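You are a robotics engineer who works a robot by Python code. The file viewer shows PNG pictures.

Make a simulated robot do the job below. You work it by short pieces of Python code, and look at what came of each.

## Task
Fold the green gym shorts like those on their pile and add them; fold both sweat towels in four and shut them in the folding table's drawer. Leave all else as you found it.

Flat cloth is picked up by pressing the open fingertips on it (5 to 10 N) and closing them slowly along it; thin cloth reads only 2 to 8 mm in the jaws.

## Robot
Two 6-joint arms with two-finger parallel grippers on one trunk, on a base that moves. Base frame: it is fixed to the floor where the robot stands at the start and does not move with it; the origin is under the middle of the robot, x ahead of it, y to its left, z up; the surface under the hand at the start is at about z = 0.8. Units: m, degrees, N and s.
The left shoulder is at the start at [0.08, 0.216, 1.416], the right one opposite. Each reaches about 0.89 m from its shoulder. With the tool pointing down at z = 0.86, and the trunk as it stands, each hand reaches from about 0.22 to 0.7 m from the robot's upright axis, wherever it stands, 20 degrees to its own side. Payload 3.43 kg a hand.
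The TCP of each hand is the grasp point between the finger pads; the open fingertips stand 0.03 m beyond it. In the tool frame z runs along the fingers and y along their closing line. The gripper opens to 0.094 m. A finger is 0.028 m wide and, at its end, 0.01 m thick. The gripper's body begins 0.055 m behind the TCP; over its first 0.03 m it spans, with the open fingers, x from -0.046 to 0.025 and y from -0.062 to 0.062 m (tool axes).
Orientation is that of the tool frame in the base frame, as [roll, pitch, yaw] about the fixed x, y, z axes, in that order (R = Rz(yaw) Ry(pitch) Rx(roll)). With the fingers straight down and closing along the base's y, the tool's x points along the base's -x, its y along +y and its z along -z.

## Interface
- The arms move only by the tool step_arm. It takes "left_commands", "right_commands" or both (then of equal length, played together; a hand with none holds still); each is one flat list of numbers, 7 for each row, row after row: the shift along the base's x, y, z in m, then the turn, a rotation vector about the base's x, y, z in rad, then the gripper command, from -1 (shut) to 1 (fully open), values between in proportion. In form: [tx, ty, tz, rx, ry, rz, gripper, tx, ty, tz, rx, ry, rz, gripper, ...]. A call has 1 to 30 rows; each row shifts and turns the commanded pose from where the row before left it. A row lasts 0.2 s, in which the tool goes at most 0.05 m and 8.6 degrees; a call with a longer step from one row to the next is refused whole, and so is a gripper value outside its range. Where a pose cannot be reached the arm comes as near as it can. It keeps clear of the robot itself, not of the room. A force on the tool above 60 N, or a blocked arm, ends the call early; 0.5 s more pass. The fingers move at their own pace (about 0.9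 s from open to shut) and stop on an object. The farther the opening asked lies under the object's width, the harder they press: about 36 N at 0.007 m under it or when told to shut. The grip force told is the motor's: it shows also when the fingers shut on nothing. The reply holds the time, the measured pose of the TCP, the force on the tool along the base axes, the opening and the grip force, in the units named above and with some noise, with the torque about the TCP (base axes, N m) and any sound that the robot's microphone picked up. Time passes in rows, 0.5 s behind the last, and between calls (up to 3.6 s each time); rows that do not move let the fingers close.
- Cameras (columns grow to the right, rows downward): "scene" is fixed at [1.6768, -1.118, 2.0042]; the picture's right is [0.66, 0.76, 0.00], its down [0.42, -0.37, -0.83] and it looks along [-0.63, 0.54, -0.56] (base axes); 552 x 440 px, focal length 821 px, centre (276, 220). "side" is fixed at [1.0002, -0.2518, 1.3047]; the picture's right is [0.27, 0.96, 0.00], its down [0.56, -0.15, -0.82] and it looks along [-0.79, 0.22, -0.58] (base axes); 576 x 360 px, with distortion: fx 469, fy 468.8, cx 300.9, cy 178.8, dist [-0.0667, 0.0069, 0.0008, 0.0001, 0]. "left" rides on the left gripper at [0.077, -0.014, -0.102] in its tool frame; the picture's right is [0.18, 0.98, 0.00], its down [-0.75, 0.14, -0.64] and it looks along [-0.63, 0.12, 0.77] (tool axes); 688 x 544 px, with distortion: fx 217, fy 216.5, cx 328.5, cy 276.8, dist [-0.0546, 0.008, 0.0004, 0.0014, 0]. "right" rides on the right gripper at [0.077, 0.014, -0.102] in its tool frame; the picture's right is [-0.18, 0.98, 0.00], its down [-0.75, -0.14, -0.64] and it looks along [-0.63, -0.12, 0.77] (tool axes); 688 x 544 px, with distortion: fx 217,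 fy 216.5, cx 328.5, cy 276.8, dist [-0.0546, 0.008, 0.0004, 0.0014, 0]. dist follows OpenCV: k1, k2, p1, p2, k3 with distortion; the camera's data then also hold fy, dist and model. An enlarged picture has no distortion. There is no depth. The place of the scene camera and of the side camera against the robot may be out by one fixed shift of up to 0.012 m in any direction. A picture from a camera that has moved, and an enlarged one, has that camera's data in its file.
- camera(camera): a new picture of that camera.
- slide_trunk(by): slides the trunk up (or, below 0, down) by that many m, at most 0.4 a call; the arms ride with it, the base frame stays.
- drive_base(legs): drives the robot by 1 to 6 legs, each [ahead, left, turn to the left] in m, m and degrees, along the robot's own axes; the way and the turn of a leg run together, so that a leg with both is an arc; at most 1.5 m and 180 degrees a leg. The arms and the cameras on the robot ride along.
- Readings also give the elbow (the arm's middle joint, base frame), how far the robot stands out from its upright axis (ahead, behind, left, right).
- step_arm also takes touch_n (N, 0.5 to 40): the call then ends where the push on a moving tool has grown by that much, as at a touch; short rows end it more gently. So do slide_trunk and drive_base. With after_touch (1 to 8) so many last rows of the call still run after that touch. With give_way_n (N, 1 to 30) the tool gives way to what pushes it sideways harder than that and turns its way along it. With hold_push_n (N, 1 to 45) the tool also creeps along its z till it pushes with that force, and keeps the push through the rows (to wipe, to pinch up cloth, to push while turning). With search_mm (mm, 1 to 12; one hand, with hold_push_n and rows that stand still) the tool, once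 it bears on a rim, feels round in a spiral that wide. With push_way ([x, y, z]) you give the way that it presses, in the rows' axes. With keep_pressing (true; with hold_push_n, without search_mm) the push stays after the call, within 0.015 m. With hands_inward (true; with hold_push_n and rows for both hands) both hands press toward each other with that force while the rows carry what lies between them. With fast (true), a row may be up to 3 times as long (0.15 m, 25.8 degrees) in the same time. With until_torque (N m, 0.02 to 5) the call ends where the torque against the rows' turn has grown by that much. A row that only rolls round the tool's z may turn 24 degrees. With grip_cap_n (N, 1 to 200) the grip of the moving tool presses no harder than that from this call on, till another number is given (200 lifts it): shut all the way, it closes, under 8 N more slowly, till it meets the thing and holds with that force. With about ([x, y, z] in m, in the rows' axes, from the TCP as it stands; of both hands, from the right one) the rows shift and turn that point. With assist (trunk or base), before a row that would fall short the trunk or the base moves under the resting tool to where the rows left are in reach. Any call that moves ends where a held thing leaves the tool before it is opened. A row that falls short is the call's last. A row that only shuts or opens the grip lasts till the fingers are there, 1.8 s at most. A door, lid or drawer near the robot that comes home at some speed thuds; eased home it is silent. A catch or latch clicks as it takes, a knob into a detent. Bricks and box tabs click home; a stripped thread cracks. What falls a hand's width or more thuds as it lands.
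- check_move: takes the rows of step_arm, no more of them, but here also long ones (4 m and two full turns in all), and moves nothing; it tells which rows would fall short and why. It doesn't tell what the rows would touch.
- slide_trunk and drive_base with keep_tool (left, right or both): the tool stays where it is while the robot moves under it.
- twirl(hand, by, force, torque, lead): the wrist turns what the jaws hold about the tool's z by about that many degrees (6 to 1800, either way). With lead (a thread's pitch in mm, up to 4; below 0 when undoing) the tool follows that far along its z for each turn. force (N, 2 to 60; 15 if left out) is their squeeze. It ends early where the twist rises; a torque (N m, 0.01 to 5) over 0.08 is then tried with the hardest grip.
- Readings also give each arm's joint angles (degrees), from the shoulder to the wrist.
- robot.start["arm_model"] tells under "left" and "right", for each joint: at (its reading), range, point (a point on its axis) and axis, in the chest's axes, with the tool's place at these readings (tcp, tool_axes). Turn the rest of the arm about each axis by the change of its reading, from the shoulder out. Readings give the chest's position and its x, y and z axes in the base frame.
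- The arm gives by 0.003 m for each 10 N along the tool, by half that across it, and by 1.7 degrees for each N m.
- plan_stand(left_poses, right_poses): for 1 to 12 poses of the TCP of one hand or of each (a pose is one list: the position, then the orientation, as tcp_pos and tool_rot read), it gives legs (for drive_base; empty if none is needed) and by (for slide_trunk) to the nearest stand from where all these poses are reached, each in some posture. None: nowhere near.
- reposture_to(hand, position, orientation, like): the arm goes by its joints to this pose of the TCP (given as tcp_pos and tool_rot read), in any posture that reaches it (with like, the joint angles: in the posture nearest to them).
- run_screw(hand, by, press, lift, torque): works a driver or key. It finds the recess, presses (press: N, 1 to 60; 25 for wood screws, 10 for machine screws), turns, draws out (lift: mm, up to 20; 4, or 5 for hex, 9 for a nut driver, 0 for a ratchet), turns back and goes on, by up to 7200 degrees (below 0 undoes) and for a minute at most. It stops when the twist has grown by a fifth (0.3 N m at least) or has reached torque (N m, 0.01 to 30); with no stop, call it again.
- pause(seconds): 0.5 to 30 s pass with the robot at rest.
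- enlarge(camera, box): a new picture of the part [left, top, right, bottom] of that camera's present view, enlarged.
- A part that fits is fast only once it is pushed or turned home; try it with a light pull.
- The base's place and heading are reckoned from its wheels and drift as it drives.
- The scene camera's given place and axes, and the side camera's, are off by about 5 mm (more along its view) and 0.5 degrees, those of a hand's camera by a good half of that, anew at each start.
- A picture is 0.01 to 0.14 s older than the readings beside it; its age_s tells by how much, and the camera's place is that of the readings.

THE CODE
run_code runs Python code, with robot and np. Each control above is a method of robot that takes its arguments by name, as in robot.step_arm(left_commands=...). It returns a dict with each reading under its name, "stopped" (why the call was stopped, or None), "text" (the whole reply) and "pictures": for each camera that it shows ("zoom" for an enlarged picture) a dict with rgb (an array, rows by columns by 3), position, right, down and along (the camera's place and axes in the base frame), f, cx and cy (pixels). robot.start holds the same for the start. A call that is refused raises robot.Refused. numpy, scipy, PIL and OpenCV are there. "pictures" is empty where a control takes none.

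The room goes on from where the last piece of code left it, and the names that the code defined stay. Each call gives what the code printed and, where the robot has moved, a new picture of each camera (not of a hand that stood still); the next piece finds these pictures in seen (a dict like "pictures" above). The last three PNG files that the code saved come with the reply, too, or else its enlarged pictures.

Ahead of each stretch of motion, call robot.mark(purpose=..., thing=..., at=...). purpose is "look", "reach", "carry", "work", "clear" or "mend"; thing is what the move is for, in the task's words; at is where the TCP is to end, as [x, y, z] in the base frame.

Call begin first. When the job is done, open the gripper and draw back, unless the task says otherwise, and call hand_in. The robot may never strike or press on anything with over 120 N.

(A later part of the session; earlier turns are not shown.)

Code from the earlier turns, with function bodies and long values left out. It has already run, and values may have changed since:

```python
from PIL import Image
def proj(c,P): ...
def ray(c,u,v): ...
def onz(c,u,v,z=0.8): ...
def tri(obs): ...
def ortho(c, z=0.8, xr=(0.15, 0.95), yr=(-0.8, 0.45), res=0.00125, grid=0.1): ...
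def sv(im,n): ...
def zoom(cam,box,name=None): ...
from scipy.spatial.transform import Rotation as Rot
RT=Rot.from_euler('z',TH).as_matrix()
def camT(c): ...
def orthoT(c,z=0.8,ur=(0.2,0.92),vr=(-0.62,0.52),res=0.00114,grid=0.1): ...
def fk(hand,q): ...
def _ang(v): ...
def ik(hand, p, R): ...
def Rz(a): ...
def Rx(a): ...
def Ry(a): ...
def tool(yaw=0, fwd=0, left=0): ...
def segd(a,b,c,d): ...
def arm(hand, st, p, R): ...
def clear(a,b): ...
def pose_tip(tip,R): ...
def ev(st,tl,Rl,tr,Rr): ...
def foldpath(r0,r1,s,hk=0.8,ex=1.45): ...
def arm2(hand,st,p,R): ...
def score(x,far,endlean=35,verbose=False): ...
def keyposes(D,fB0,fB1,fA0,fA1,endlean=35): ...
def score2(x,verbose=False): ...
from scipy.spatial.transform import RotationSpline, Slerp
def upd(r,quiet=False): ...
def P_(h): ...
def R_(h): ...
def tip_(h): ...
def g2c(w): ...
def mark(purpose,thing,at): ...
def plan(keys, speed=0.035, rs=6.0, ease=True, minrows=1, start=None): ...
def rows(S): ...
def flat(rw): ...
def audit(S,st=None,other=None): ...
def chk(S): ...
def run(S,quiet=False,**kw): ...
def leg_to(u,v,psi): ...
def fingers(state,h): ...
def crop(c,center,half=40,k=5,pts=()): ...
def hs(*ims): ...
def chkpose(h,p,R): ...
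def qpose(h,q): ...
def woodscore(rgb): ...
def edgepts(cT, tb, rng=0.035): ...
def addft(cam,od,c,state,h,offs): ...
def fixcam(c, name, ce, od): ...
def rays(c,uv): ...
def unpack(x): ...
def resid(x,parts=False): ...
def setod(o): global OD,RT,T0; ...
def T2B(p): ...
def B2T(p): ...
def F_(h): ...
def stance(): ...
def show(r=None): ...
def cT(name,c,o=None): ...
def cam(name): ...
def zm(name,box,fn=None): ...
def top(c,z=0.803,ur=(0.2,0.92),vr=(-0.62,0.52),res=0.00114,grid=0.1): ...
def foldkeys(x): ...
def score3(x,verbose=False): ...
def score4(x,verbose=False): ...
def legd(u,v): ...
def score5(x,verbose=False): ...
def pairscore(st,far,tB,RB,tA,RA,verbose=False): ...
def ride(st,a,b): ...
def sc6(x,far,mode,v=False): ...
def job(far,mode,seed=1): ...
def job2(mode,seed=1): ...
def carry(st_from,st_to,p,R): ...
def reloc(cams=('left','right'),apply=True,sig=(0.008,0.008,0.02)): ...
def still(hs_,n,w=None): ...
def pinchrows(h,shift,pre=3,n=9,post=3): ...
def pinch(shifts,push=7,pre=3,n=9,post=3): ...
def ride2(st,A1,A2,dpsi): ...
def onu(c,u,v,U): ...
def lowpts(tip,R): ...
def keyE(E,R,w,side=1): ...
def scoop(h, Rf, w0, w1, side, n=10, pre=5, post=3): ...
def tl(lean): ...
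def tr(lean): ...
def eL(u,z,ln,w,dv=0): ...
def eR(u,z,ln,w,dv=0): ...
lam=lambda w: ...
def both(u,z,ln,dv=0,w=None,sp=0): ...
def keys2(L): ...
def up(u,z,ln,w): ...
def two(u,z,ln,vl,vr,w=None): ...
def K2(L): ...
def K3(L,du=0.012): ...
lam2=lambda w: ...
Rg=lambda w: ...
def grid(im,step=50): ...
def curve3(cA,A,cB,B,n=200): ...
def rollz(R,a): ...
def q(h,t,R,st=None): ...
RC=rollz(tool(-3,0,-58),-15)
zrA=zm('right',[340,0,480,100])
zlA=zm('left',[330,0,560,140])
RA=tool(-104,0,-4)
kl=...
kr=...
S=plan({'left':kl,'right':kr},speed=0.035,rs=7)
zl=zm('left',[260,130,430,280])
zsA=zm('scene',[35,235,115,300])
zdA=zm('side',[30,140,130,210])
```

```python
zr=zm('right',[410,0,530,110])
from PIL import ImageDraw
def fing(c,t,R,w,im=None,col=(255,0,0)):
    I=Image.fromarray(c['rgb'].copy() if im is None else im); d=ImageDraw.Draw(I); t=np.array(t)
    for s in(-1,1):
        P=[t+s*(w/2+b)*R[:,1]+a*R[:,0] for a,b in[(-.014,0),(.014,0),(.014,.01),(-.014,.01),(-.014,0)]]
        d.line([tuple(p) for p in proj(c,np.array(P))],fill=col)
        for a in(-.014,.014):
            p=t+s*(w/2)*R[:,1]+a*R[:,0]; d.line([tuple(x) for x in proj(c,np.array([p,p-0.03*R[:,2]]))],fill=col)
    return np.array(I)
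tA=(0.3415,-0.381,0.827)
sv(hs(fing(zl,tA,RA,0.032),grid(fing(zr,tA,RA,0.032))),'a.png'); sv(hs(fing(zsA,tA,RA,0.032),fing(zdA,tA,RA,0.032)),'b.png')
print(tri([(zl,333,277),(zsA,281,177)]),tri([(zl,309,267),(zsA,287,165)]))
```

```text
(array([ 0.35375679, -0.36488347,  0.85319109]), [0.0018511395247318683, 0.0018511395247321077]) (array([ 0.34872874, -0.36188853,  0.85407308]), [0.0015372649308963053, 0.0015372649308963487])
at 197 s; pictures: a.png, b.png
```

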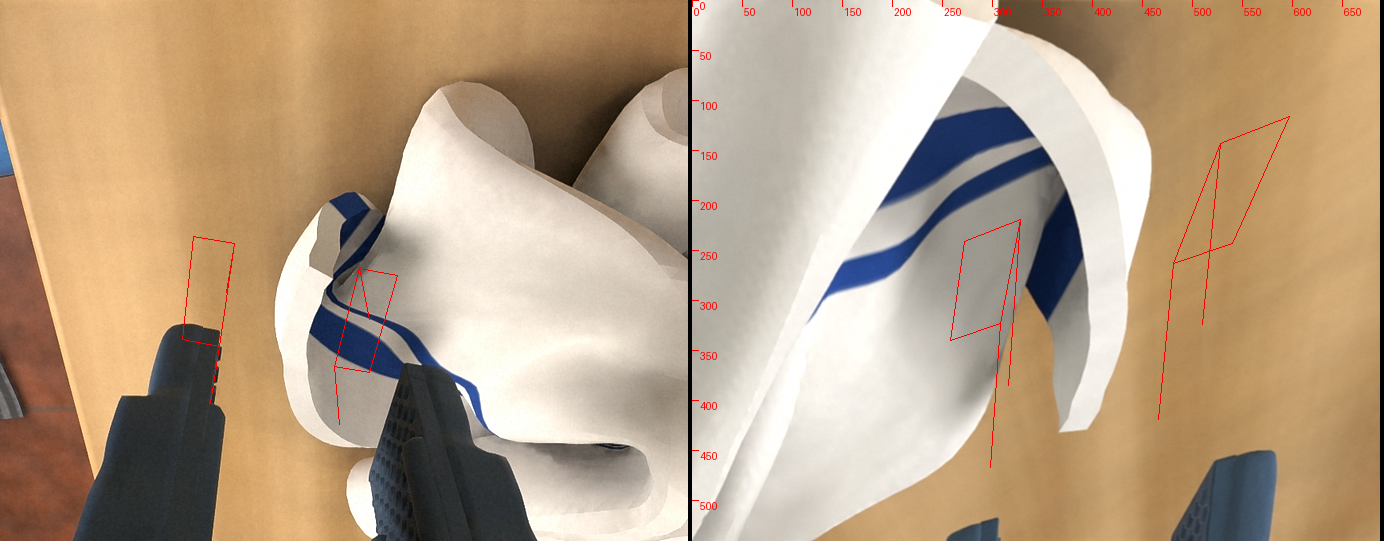

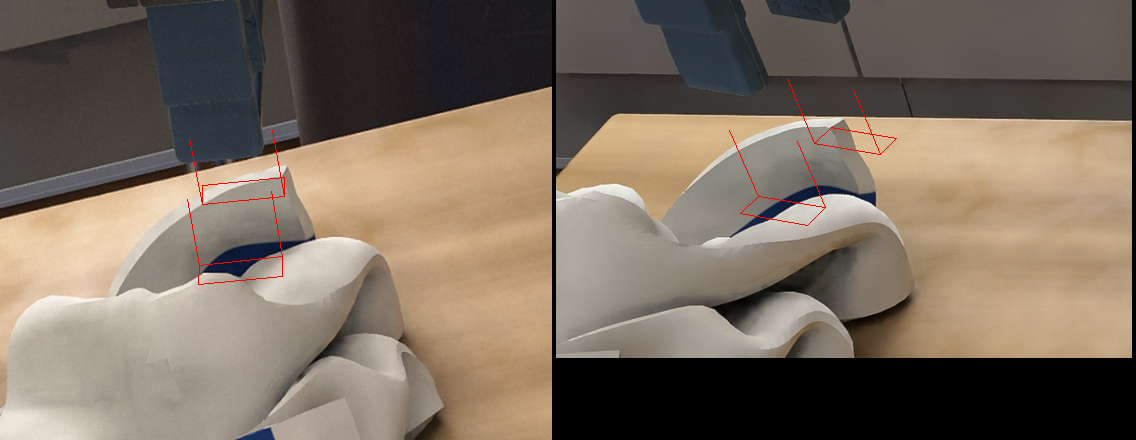

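```python
tA=(0.3425,-0.380,0.826)
S=plan({'left':[(tA,RA,0.034)]},speed=0.016)
L=S['left']
for w in (0.026,0.018,0.011,0.005,0,0,0): L.append((L[-1][0],RA,w))
if audit(S):
    mark('reach','white sweat towel, upright corner',L[-1][0]); r=run(S)
    zl=zm('left',[260,130,430,280]); zr=zm('right',[410,0,530,110]); zsA=zm('scene',[35,235,115,300])
    sv(hs(zl['rgb'],zr['rgb'],zsA['rgb']),'a.png')
```

```text
rows 12 unreach [] margin (6.3, 'left', 12, 'joint', 0) clear (0.087, 0) elbow z 1.06 max dq 2
left joints allow a turn about the tool's z of: [110.0, -220.0]
  left tip [ 0.3429 -0.3799  0.8258] z [-0.06  0.02 -1.  ] w 0.0029 gF 35.6 F [ 2.2 -1.7 -0.3] q [-48.  30.   0.  66.   2. -99. -55.]
  right tip [ 0.4299 -0.5348  0.9995] z [ 0.51  0.68 -0.53] w 0.0435 gF 0.1 F [-0.4  1.3  1.3] q [  42.   12.    0.  105.   63. -108.  -74.]
  stance [-0.073 -0.201  0.108  1.36 ] t 201.3
at 201 s; pictures: scene, left, side, a.png
```

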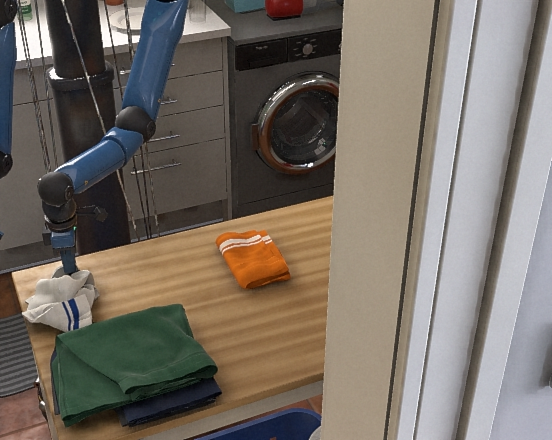

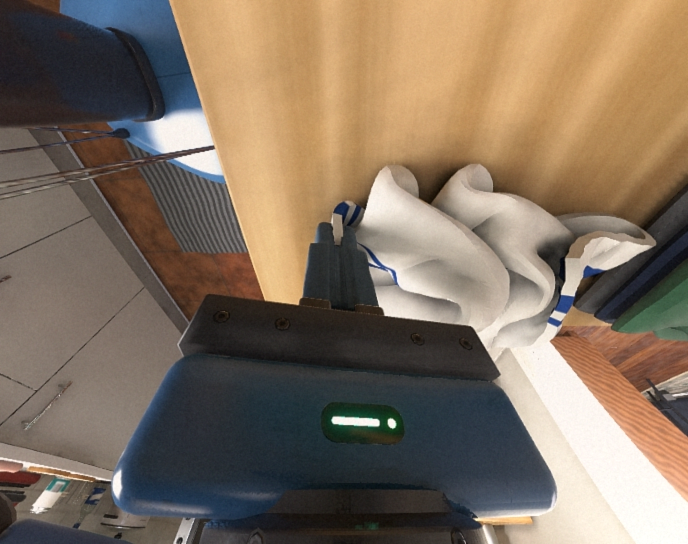

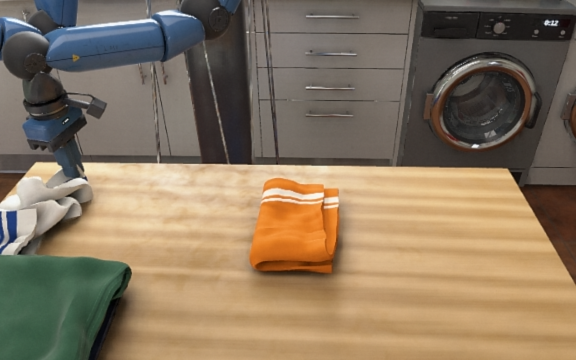

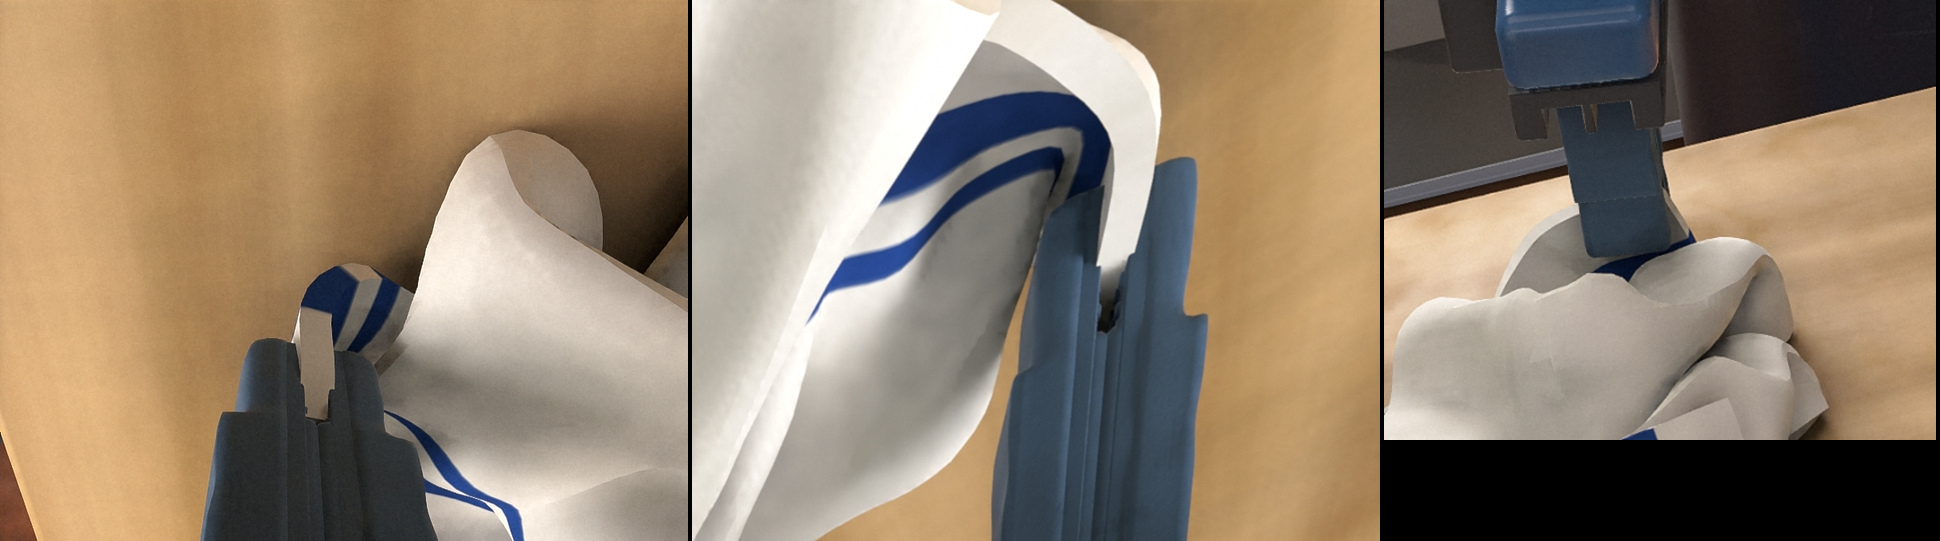

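```python
kl=[((0.36,-0.345,0.90),tool(-100,0,10),0),((0.42,-0.27,1.02),tool(-95,0,36),0),((0.465,-0.175,1.15),tool(-91,0,54),0),((0.48,-0.115,1.255),tl(63),0)]
kr=[((0.43,-0.533,1.0),None,None),((0.432,-0.52,1.01),tool(58,58,-3),None),((0.44,-0.47,1.04),tool(66,59,-2),None),((0.45,-0.39,1.06),tool(75,60,0),None)]
S=plan({'left':kl,'right':kr},speed=0.028,rs=6)
if audit(S):
    mark('work','white sweat towel, lift to hang',S['left'][-1][0]); r=run(S)
```

```text
rows 20 unreach [] margin (1.2, 'right', 17, 'joint', 4) clear (0.097, 0) elbow z 1.01 max dq 8
left joints allow a turn about the tool's z of: [80.0, -250.0] | right joints allow a turn about the tool's z of: [230.0, -110.0]
  left tip [ 0.4795 -0.1149  1.2549] z [ 0.89 -0.   -0.45] w 0.0027 gF 36.0 F [-0.9  0.1 -2.2] q [ -26.   28.    0.  142.  -24. -108.  -85.]
  right tip [ 0.4504 -0.3893  1.0605] z [ 0.23  0.84 -0.49] w 0.0435 gF 0.1 F [ 0.9 -2.2  1.4] q [  23.   18.    0.  108.   69. -113.  -61.]
  stance [-0.073 -0.201  0.108  1.36 ] t 205.8
at 206 s; pictures: scene, right, left, side
```

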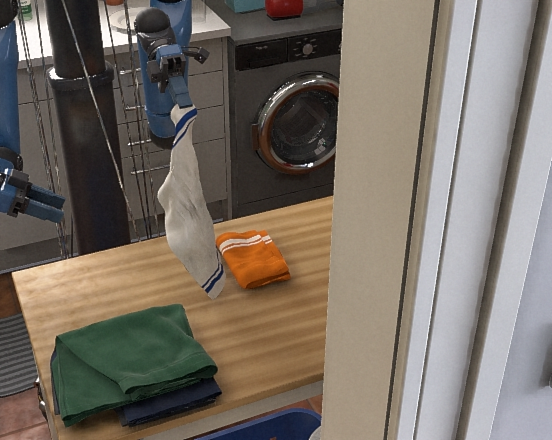

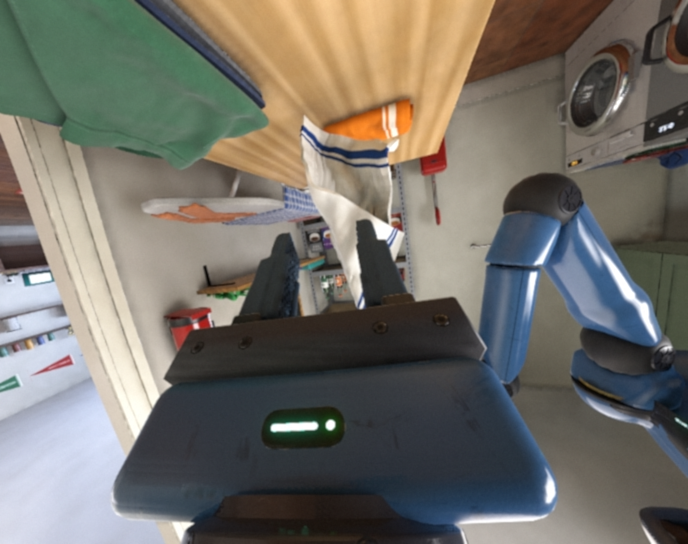

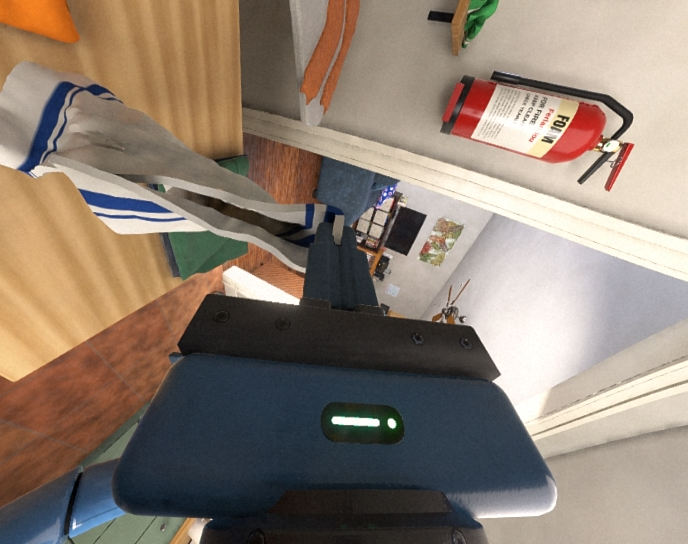

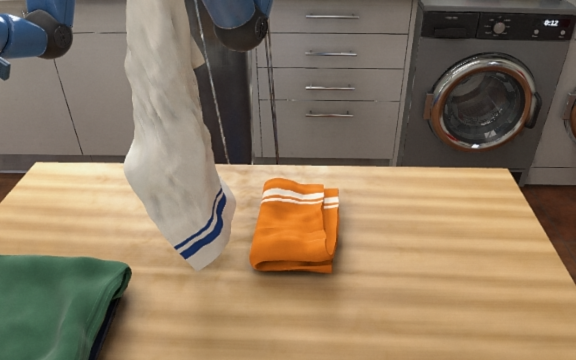

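```python
cl=cam('left'); cr=cam('right'); cs=cam('scene'); cd=cam('side')
zs=zm('scene',[100,80,290,310]); zd=zm('side',[40,0,320,280]); zr=zm('right',[260,100,460,330]); zl=zm('left',[0,40,360,300])
sv(hs(grid(zs['rgb']),grid(zd['rgb'])),'a.png'); sv(hs(grid(zr['rgb']),grid(zl['rgb'])),'b.png')
```

```text
at 210 s; pictures: a.png, b.png
```

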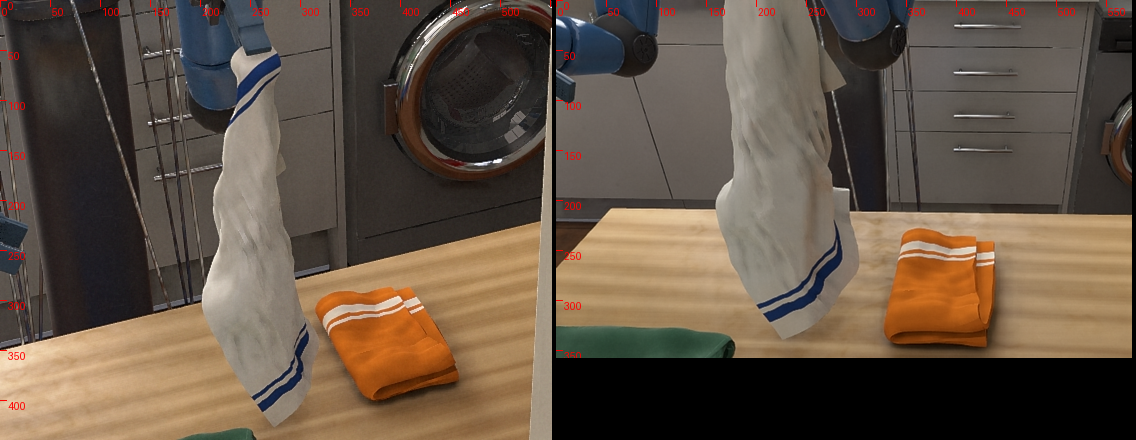

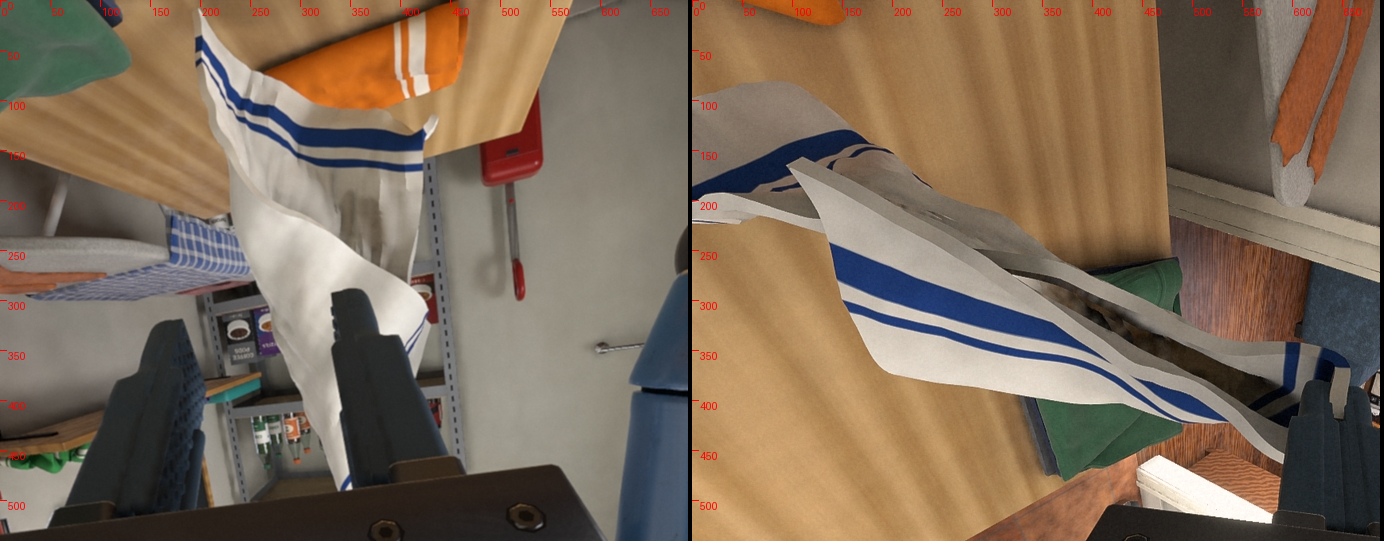

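```python
zs=zm('scene',[160,120,230,190]); zd=zm('side',[160,10,250,100]); zl=zm('left',[20,90,220,250]); zr=zm('right',[340,180,440,280])
sv(hs(grid(zs['rgb']),grid(zd['rgb'])),'a.png'); sv(hs(grid(zr['rgb']),grid(zl['rgb'])),'b.png')
```

```text
at 214 s; pictures: a.png, b.png
```

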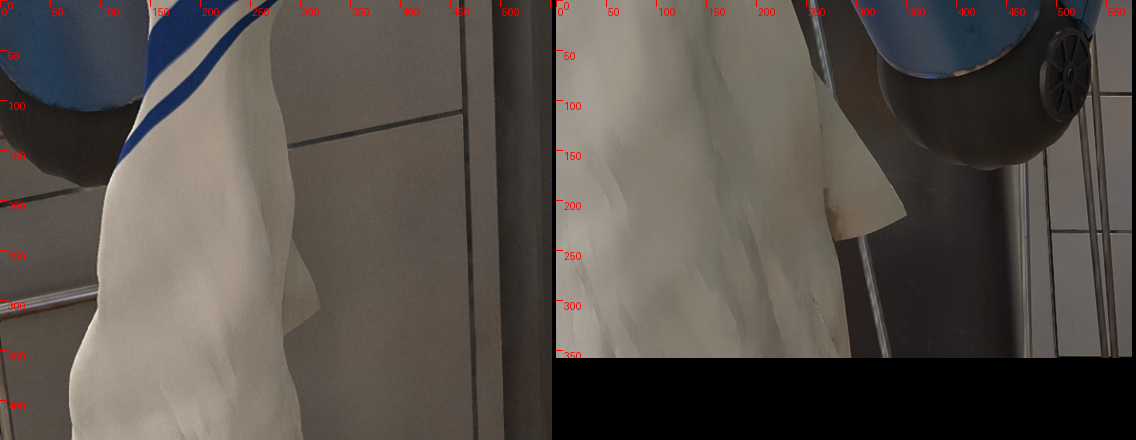

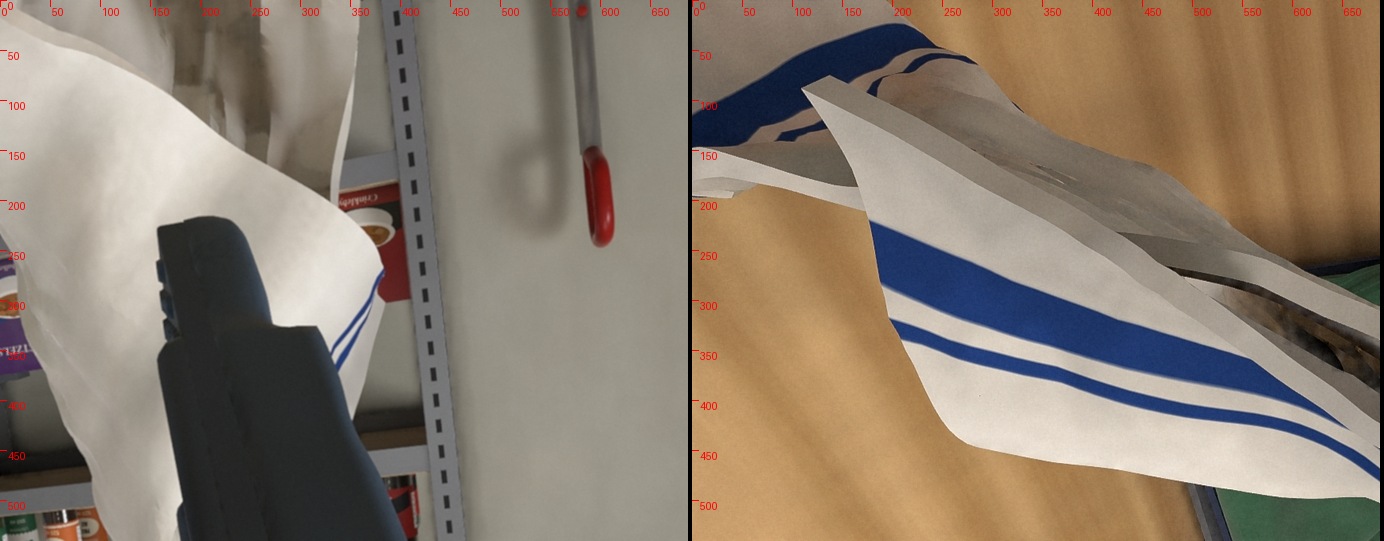

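```python
B,e=tri([(zs,321,308),(zd,351,213),(zl,135,76)]); print(B,e)
print(tri([(zl,205,337),(zr,384,268)]), tri([(zl,188,283),(zr,383,272)]))
print('short edge'); curve3(zd,[(330,175),(300,130),(270,85),(257,65)],zl,[(135,76),(250,135),(420,232),(560,325),(688,420)])
print('long edge'); curve3(zd,[(320,229),(280,241)],zl,[(125,80),(165,180),(190,280),(205,337),(250,420)])
print('long edge2'); curve3(zr,[(370,238),(340,213),(300,183),(240,148)],zl,[(165,180),(190,280),(205,337),(250,420),(275,445)])
zs2=zm('scene',[100,80,290,310]); zd2=zm('side',[40,0,320,280])
print('bottom',tri([(zs2,276,426),(zd2,228,339)]))
```

```text
[ 0.42313958 -0.06933593  1.07227207] [0.0022312811905859393, 0.001864145086333107, 0.0025078720657173586]
(array([ 0.41313629, -0.11940988,  1.05967893]), [0.001990389389088448, 0.001990389389088574]) (array([ 0.41462829, -0.10688098,  1.06118422]), [0.002472790087663124, 0.0024727900876632975])
short edge
(330, 175) [ 0.4317 -0.074   1.091 ] 0.0001 [266. 144.]
(300, 130) [ 0.4384 -0.0811  1.1089] 0.0 [374. 206.]
(270, 85) [ 0.4437 -0.088   1.1256] 0.0001 [463. 261.]
(257, 65) [ 0.4454 -0.0909  1.1326] 0.0001 [496. 283.]
long edge
(320, 229) [ 0.4213 -0.082   1.0674] 0.0 [158. 162.]
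(280, 241) [ 0.4198 -0.0972  1.0621] 0.0 [179. 235.]
long edge2
(370, 238) [ 0.4161 -0.1233  1.0491] 0.0018 [205. 338.]
(340, 213) [ 0.4237 -0.1147  1.0384] 0.0 [191. 285.]
(300, 183) [ 0.4357 -0.0951  1.0239] 0.002 [165. 180.]
(240, 148) [ 0.4373 -0.1727  1.0142] 0.0088 [275. 445.]
bottom (array([ 0.55690715, -0.14847187,  0.81395139]), [0.001298378811296277, 0.0012983788112960434])
at 214 s; pictures: 398_zoom.png, 399_zoom.png
```

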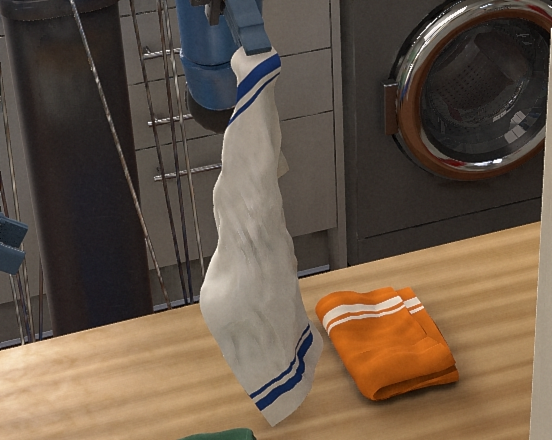

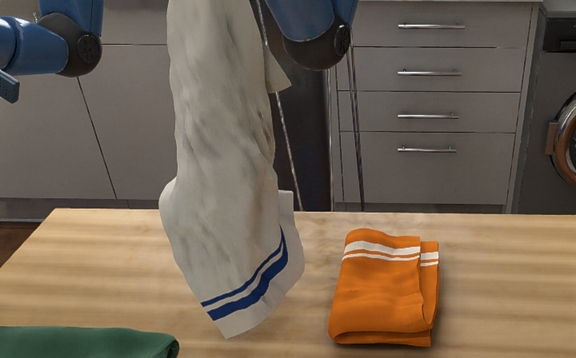

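```python
print([k for k in robot.start.keys()])
t=robot.start['text']; print(t[:3000])
def poseB(t,R):
    p=T2B(pose_tip(np.array(t,float),R)); Rb=RT.T@R if False else None
    return p
```

```text
['stopped', 'text', 'time', 'left_tcp_pos', 'left_tool_rot', 'left_wrist_force', 'left_wrist_torque', 'left_gripper_width', 'left_finger_force', 'left_joint angles', 'left_elbow', 'right_tcp_pos', 'right_tool_rot', 'right_wrist_force', 'right_wrist_torque', 'right_gripper_width', 'right_finger_force', 'right_joint angles', 'right_elbow', 'trunk travel left (down, up)', 'robot x, y, heading', 'stands out', 'chest position', 'chest axes', 'pictures', 'arm_model']
time: 0.0
left_tcp_pos: [0.4439, 0.1231, 0.9459]
left_tool_rot: [180.0, 0.0, -179.9]
left_wrist_force: [0.0, 0.0, 0.0]
left_wrist_torque: [0.0, 0.0, 0.0]
left_gripper_width: 0.094
left_finger_force: 0.1
left_joint angles: [-14.3, 5.2, 0.0, 108.4, 0.0, -113.6, 14.4]
left_elbow: [0.147, 0.199, 1.058]
right_tcp_pos: [0.5595, -0.2938, 0.9704]
right_tool_rot: [-180.0, 0.0, -180.0]
right_wrist_force: [0.0, 0.0, 0.0]
right_wrist_torque: [0.0, 0.0, 0.0]
right_gripper_width: 0.094
right_finger_force: 0.0
right_joint angles: [9.3, 23.0, 0.0, 87.9, 0.0, -111.0, -9.3]
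right_elbow: [0.254, -0.244, 1.097]
trunk travel left (down, up): [-0.747, 0.093]
robot x, y, heading: [-0.0017, -0.0014, -0.1]
stands out: [0.61, 0.33, 0.3, 0.36]
chest position: [0.0003, 0.0, 1.4155]
chest axes: [[1.0, 0.0, -0.0002], [0.0, 1.0, 0.0], [0.0002, 0.0, 1.0]]
at 214 s; pictures: none, as the robot has not moved
```

```python
def tv(yaw,lu,lv=0): return Rx(lv)@Ry(-lu)@tool(yaw,0,0)
for h in (1.36,1.42,1.47):
  for u0 in (-0.18,-0.22):
    for u in (0.47,0.50):
      print(h,u0,u,[ (lambda x: x and (x[0][3],x[0][5],x[1]))(q('left',(u,-0.13,1.25),tv(-30,l),(u0,-0.201,0,h))) for l in (0,10,20,30)])
```

```text
1.36 -0.18 0.47 [(69.0, -139.0, -24.1), (82.0, -137.0, -21.8), (93.0, -133.0, -17.8), (103.0, -127.0, -12.2)]
1.36 -0.18 0.5 [(58.0, -133.0, -17.6), (73.0, -131.0, -16.3), (85.0, -128.0, -12.9), (96.0, -123.0, -7.7)]
1.36 -0.22 0.47 [(54.0, -130.0, -15.1), (70.0, -129.0, -14.4), (83.0, -126.0, -11.2), (93.0, -121.0, -6.1)]
1.36 -0.22 0.5 [(37.0, -121.0, -5.6), (59.0, -123.0, -7.9), (74.0, -121.0, -5.8), (85.0, -116.0, -1.3)]
1.42 -0.18 0.47 [(73.0, -135.0, -20.2), (85.0, -132.0, -17.3), (95.0, -128.0, -12.6), (104.0, -121.0, -6.3)]
1.42 -0.18 0.5 [(62.0, -129.0, -14.2), (76.0, -127.0, -12.2), (88.0, -123.0, -8.1), (98.0, -117.0, -2.1)]
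1.42 -0.22 0.47 [(58.0, -127.0, -12.0), (73.0, -125.0, -10.4), (85.0, -121.0, -6.5), (95.0, -116.0, -0.7)]
1.42 -0.22 0.5 [(43.0, -119.0, -3.7), (63.0, -119.0, -4.4), (76.0, -116.0, -1.5), (87.0, -111.0, 3.8)]
1.47 -0.18 0.47 [(74.0, -131.0, -16.0), (86.0, -128.0, -12.6), (96.0, -122.0, -7.4), (105.0, -115.0, -0.4)]
1.47 -0.18 0.5 [(63.0, -125.0, -10.3), (77.0, -123.0, -7.8), (88.0, -118.0, -3.2), (98.0, -112.0, 3.4)]
1.47 -0.22 0.47 [(60.0, -123.0, -8.1), (74.0, -121.0, -6.1), (86.0, -117.0, -1.7), (95.0, -110.0, 4.7)]
1.47 -0.22 0.5 [(45.0, -115.0, -0.3), (64.0, -115.0, -0.4), (77.0, -112.0, 3.1), (88.0, -106.0, 8.9)]
at 214 s; pictures: none, as the robot has not moved
```

```python
mark('work','white sweat towel, turn second corner to the right hand',P_('left'))
r=robot.slide_trunk(by=0.115,keep_tool='left'); upd(r,True); print(r['stopped'])
r=robot.drive_base(legs=[leg_to(-0.24,-0.201,0)],keep_tool='left'); upd(r,True); show(r)
reloc(apply=False)
```

```text
None
  left tip [ 0.4798 -0.1157  1.2544] z [ 0.89 -0.01 -0.45] w 0.0027 gF 36.2 F [-0.2  0.1 -0.7] q [-16.  27.   0. 108. -15. -73. -78.]
  right tip [ 0.2825 -0.3908  1.175 ] z [ 0.23  0.84 -0.49] w 0.0435 gF 0.1 F [-0.3 -2.5  1.4] q [  24.   18.    0.  108.   69. -113.  -61.]
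  stance [-0.242 -0.202 -0.092  1.474] t 220.2
reloc {'left': {'n': 0, 'f': 10, 'l': 0, 'r': 21}, 'right': {'n': 0, 'f': 12, 'l': 20, 'r': 0}} med res 0.09 shift [-0.0004  0.0003 -0.0702  0.    ]
at 220 s; pictures: scene, right, side
```

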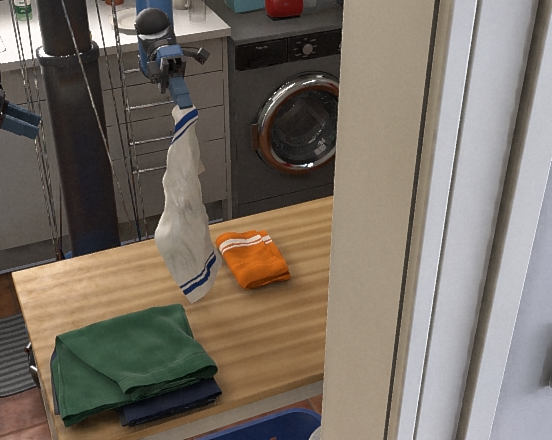

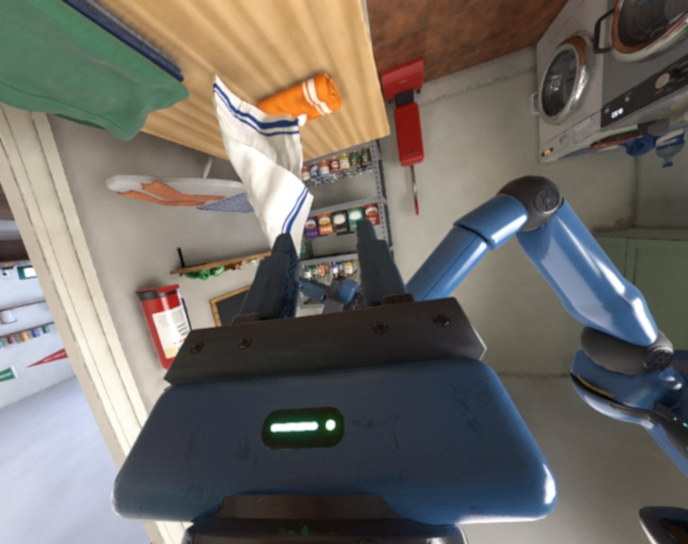

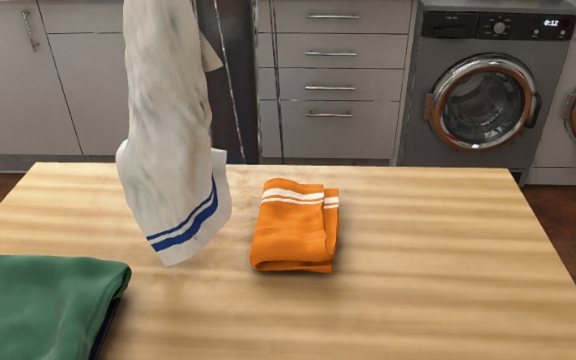

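```python
reloc()
kl=[((0.488,-0.117,1.255),tv(-50,36),0),((0.497,-0.12,1.255),tv(-5,8),0)]
kr=[((0.295,-0.35,1.135),tool(58,64,0),0.05),((0.32,-0.29,1.09),tool(40,68,0),0.05)]
S=plan({'left':kl,'right':kr},speed=0.03,rs=5.5)
if audit(S):
    mark('work','white sweat towel, turn second corner to the right hand',S['left'][-1][0]); r=run(S)
```

```text
reloc {'left': {'n': 0, 'f': 8, 'l': 0, 'r': 22}, 'right': {'n': 0, 'f': 12, 'l': 19, 'r': 0}} med res 0.08 shift [-0.0003 -0.0004  0.0241  0.    ]
rows 20 unreach [] margin (2.6, 'right', 0, 'joint', 4) clear (0.236, 5) elbow z 1.11 max dq 5
left joints allow a turn about the tool's z of: [170.0, -160.0] | right joints allow a turn about the tool's z of: [220.0, -120.0]
  left tip [ 0.4964 -0.1206  1.2551] z [ 0.14 -0.   -0.99] w 0.0027 gF 36.0 F [-1.  -0.5 -0.1] q [ -12.   66.    0.   55.   -2. -113.    7.]
  right tip [ 0.3196 -0.2903  1.0899] z [ 0.71  0.6  -0.38] w 0.0496 gF 0.1 F [-0.4 -1.1  2.1] q [  2.  -5.   0. 114.  47. -59. -48.]
  stance [-0.242 -0.202 -0.068  1.474] t 225.1
at 225 s; pictures: scene, right, left, side
```

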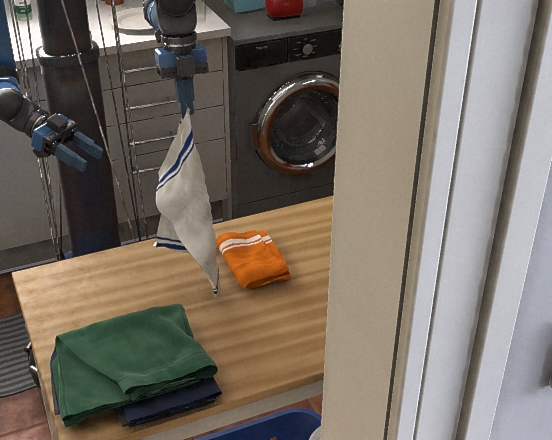

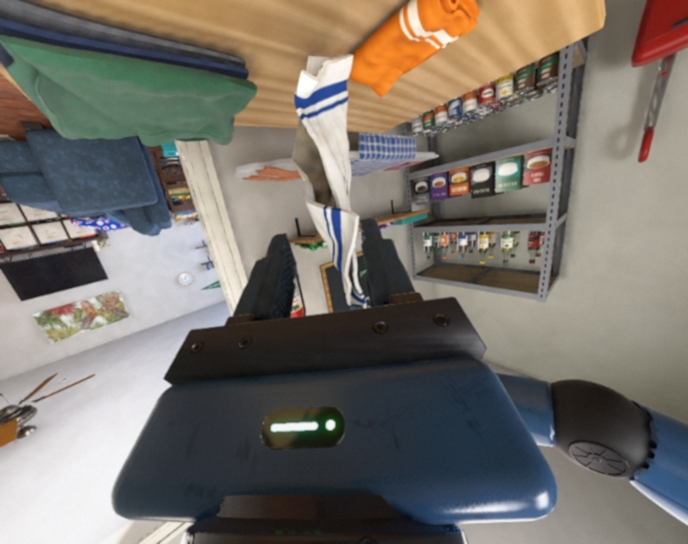

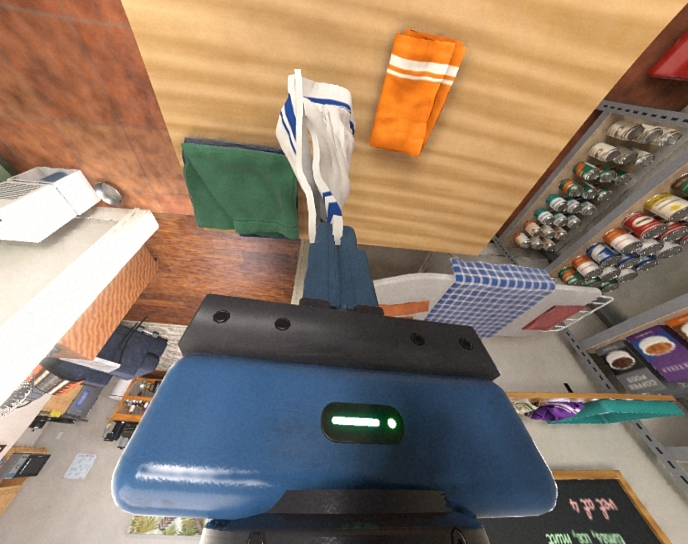

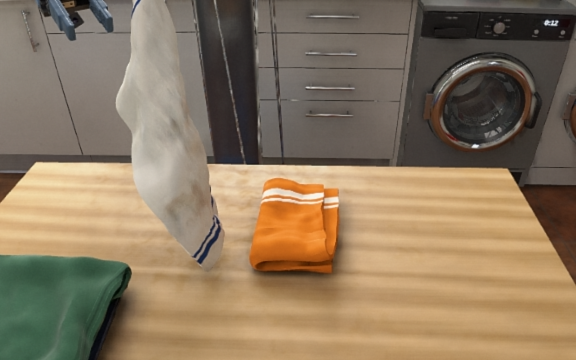

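```python
zs=zm('scene',[125,110,245,230]); zl=zm('left',[240,55,380,175]); zr=zm('right',[280,160,410,290])
sv(grid(zs['rgb']),'a.png'); sv(hs(grid(zr['rgb']),grid(zl['rgb'])),'b.png')
```

```text
at 227 s; pictures: a.png, b.png
```

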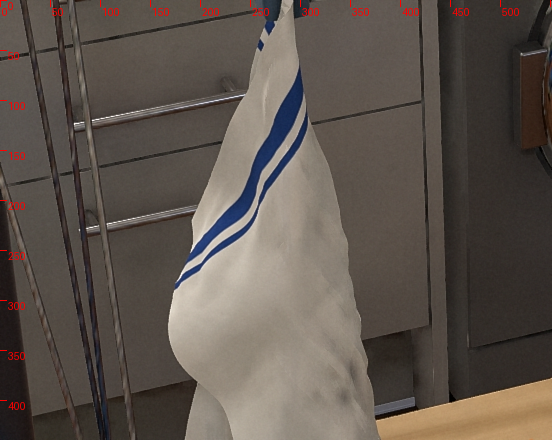

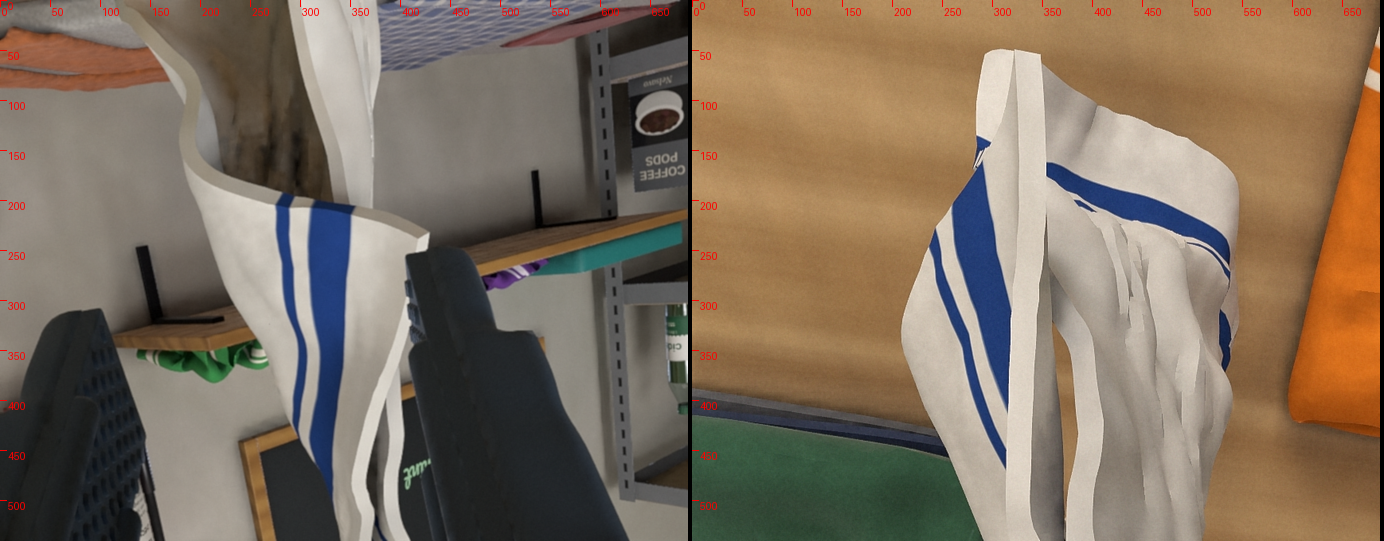

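```python
print(tri([(zr,415,240),(zl,322,50)]),tri([(zr,429,234),(zl,348,54)]))
print(tri([(zr,351,214),(zl,291,160)]),tri([(zr,308,208),(zl,261,204)]),tri([(zr,276,203),(zl,237,246)]))
print('short'); curve3(zr,[(404,295),(388,330),(372,370),(357,430),(351,490)],zl,[(322,50),(324,130),(320,300),(315,400),(315,540)])
print('inner long edge'); curve3(zl,[(365,310),(385,370),(383,430),(375,500)],zr,[(300,0),(305,80),(325,150),(335,195),(385,380),(390,440),(385,480),(400,540)])
```

```text
(array([ 0.41112847, -0.15715258,  1.08411011]), [0.001056585299016436, 0.001056585299016383]) (array([ 0.41097121, -0.15093237,  1.08323846]), [0.0007138813447449074, 0.0007138813447448608])
(array([ 0.43196079, -0.16579984,  1.07228401]), [0.0006899831368095364, 0.0006899831368096667]) (array([ 0.44249793, -0.17500793,  1.0676069 ]), [0.001223230909460694, 0.001223230909460695]) (array([ 0.45226449, -0.18198802,  1.06413285]), [0.00045289420025107757, 0.000452894200251089])
short
(404, 295) [ 0.4246 -0.154   1.1029] 0.0 [324. 144.]
(388, 330) [ 0.4367 -0.153   1.1157] 0.0001 [322. 222.]
(372, 370) [ 0.4502 -0.1518  1.1317] 0.0001 [319. 311.]
(357, 430) [ 0.4669 -0.15    1.1581] 0.0 [315. 432.]
(351, 490) [ 0.479  -0.1476  1.1868] 0.0008 [315. 540.]
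inner long edge
(365, 310) [ 0.4648 -0.1456  1.0553] 0.0 [329. 169.]
(385, 370) [ 0.4659 -0.1369  1.1094] 0.0 [365. 306.]
(383, 430) [ 0.4643 -0.1348  1.1603] 0.0001 [389. 425.]
(375, 500) [ 0.4705 -0.135   1.1832] 0.0001 [386. 475.]
at 227 s; pictures: none, as the robot has not moved
```

```python
zl=zm('left',[240,55,380,175]); zr=zm('right',[280,160,410,290])
def frame(z,negx):
    z=np.array(z,float); z/=np.linalg.norm(z); x=-np.array(negx,float); x-=z*(x@z); x/=np.linalg.norm(x); return np.c_[x,np.cross(z,x),z]
Bp=np.array([0.411,-0.154,1.0837]); e=np.array([0.62,0.1,0.78]); d=np.array([0.78,-0.33,-0.53])
RB=frame((0.90,-0.25,-0.36),e); tB=Bp+0.019*e+0.023*d; print(tB,RB.round(2))
kr=[((0.335,-0.19,1.112),Slerp([0,1],Rot.from_matrix([R_('right'),RB]))(0.65).as_matrix(),0.046),(tB-0.07*RB[:,2],RB,0.042),(tB,RB,0.04)]
S=plan({'right':kr},speed=0.024,rs=6); audit(S)
sv(hs(grid(zr['rgb']),fing(zl,tB,RB,0.04)),'b.png')
```

```text
[ 0.44072 -0.15969  1.08633] [[-0.41  0.16  0.9 ]
 [-0.17  0.95 -0.25]
 [-0.9  -0.25 -0.36]]
rows 13 unreach [] margin (9.6, 'right', 9, 'joint', 0) clear (0.056, 9) elbow z 1.11 max dq 18
at 227 s; pictures: b.png
```

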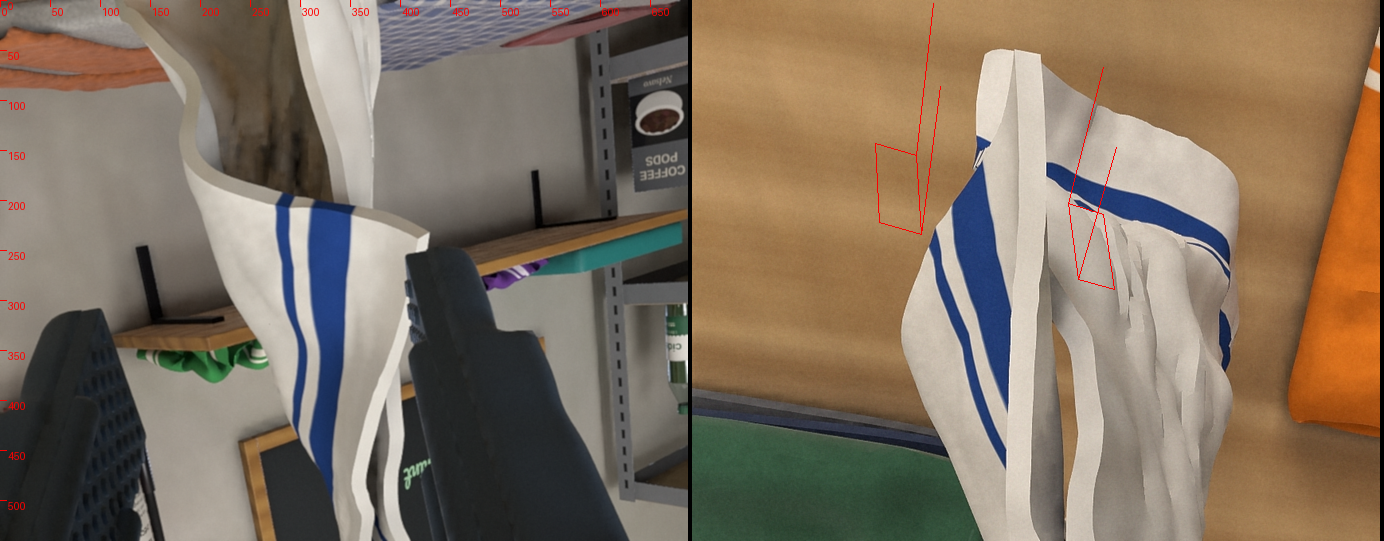

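```python
RB=frame((0.91,-0.18,-0.38),e)
kr=[((0.35,-0.19,1.108),Slerp([0,1],Rot.from_matrix([R_('right'),RB]))(0.7).as_matrix(),0.046),(tB-0.055*RB[:,2]+[0,0.002,0],RB,0.042),(tB,RB,0.04)]
S=plan({'right':kr},speed=0.02,rs=5); audit(S); chk(S)
for p,R,w in S['right']: print((p+0.03*R[:,2]).round(3),arm('right',stance(),p,R)['q'].round())
```

```text
rows 14 unreach [] margin (12.6, 'right', 10, 'joint', 0) clear (0.061, 11) elbow z 1.11 max dq 15
check: every row is in reach
[ 0.32 -0.29  1.09] [  2.  -5.   0. 114.  47. -58. -48.]
[ 0.32  -0.282  1.092] [ -1.  -6.   0. 116.  42. -55. -44.]
[ 0.321 -0.269  1.096] [ -6.  -7.   0. 118.  32. -51. -35.]
[ 0.324 -0.253  1.1  ] [-13.  -7.   0. 118.  19. -47. -22.]
[ 0.329 -0.238  1.103] [-19.  -6.   0. 118.   4. -46.  -9.]
[ 0.335 -0.223  1.105] [-25.  -4.   0. 117. -10. -47.   4.]
[ 0.341 -0.208  1.107] [-30.  -1.   0. 114. -23. -50.  15.]
[ 0.348 -0.194  1.108] [-34.   2.   0. 110. -33. -54.  24.]
[ 0.356 -0.179  1.108] [-38.   6.   0. 106. -41. -58.  32.]
[ 0.369 -0.162  1.108] [-41.  11.   0.  99. -48. -61.  38.]
[ 0.383 -0.15   1.107] [-42.  16.   0.  92. -53. -64.  43.]
[ 0.399 -0.148  1.106] [-42.  19.   0.  87. -55. -65.  45.]
[ 0.416 -0.15   1.099] [-40.  21.   0.  83. -55. -62.  46.]
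[ 0.432 -0.155  1.091] [-39.  22.   0.  80. -55. -60.  47.]
[ 0.441 -0.16   1.086] [-38.  23.   0.  78. -55. -58.  48.]
at 227 s; pictures: scene, side
```

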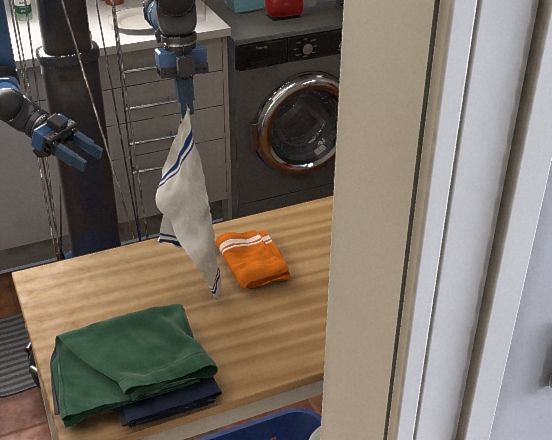

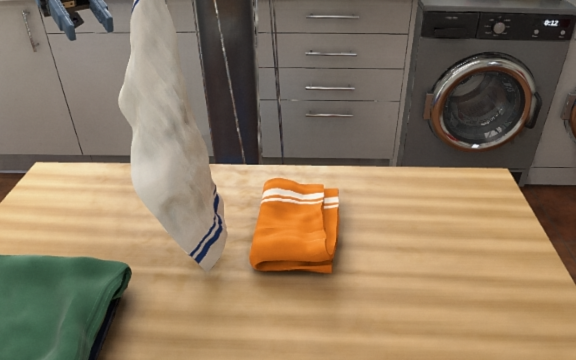

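```python
mark('reach','white sweat towel, second corner',S['right'][-1][0]); r=run(S)
zl=zm('left',[240,40,380,175]); zr=zm('right',[270,150,420,290])
sv(hs(grid(zr['rgb']),grid(zl['rgb'])),'b.png')
```

```text
right joints allow a turn about the tool's z of: [120.0, -220.0]
  left tip [ 0.4961 -0.1207  1.2552] z [ 0.14 -0.   -0.99] w 0.0027 gF 35.5 F [-1.8 -0.3 -0.8] q [ -12.   66.    0.   55.   -2. -113.    6.]
  right tip [ 0.4402 -0.1598  1.0865] z [ 0.91 -0.18 -0.38] w 0.0406 gF 0.1 F [0.2 1.4 1. ] q [-38.  22.   0.  78. -55. -58.  47.]
  stance [-0.242 -0.202 -0.068  1.474] t 230.6
at 231 s; pictures: scene, right, side, b.png
```

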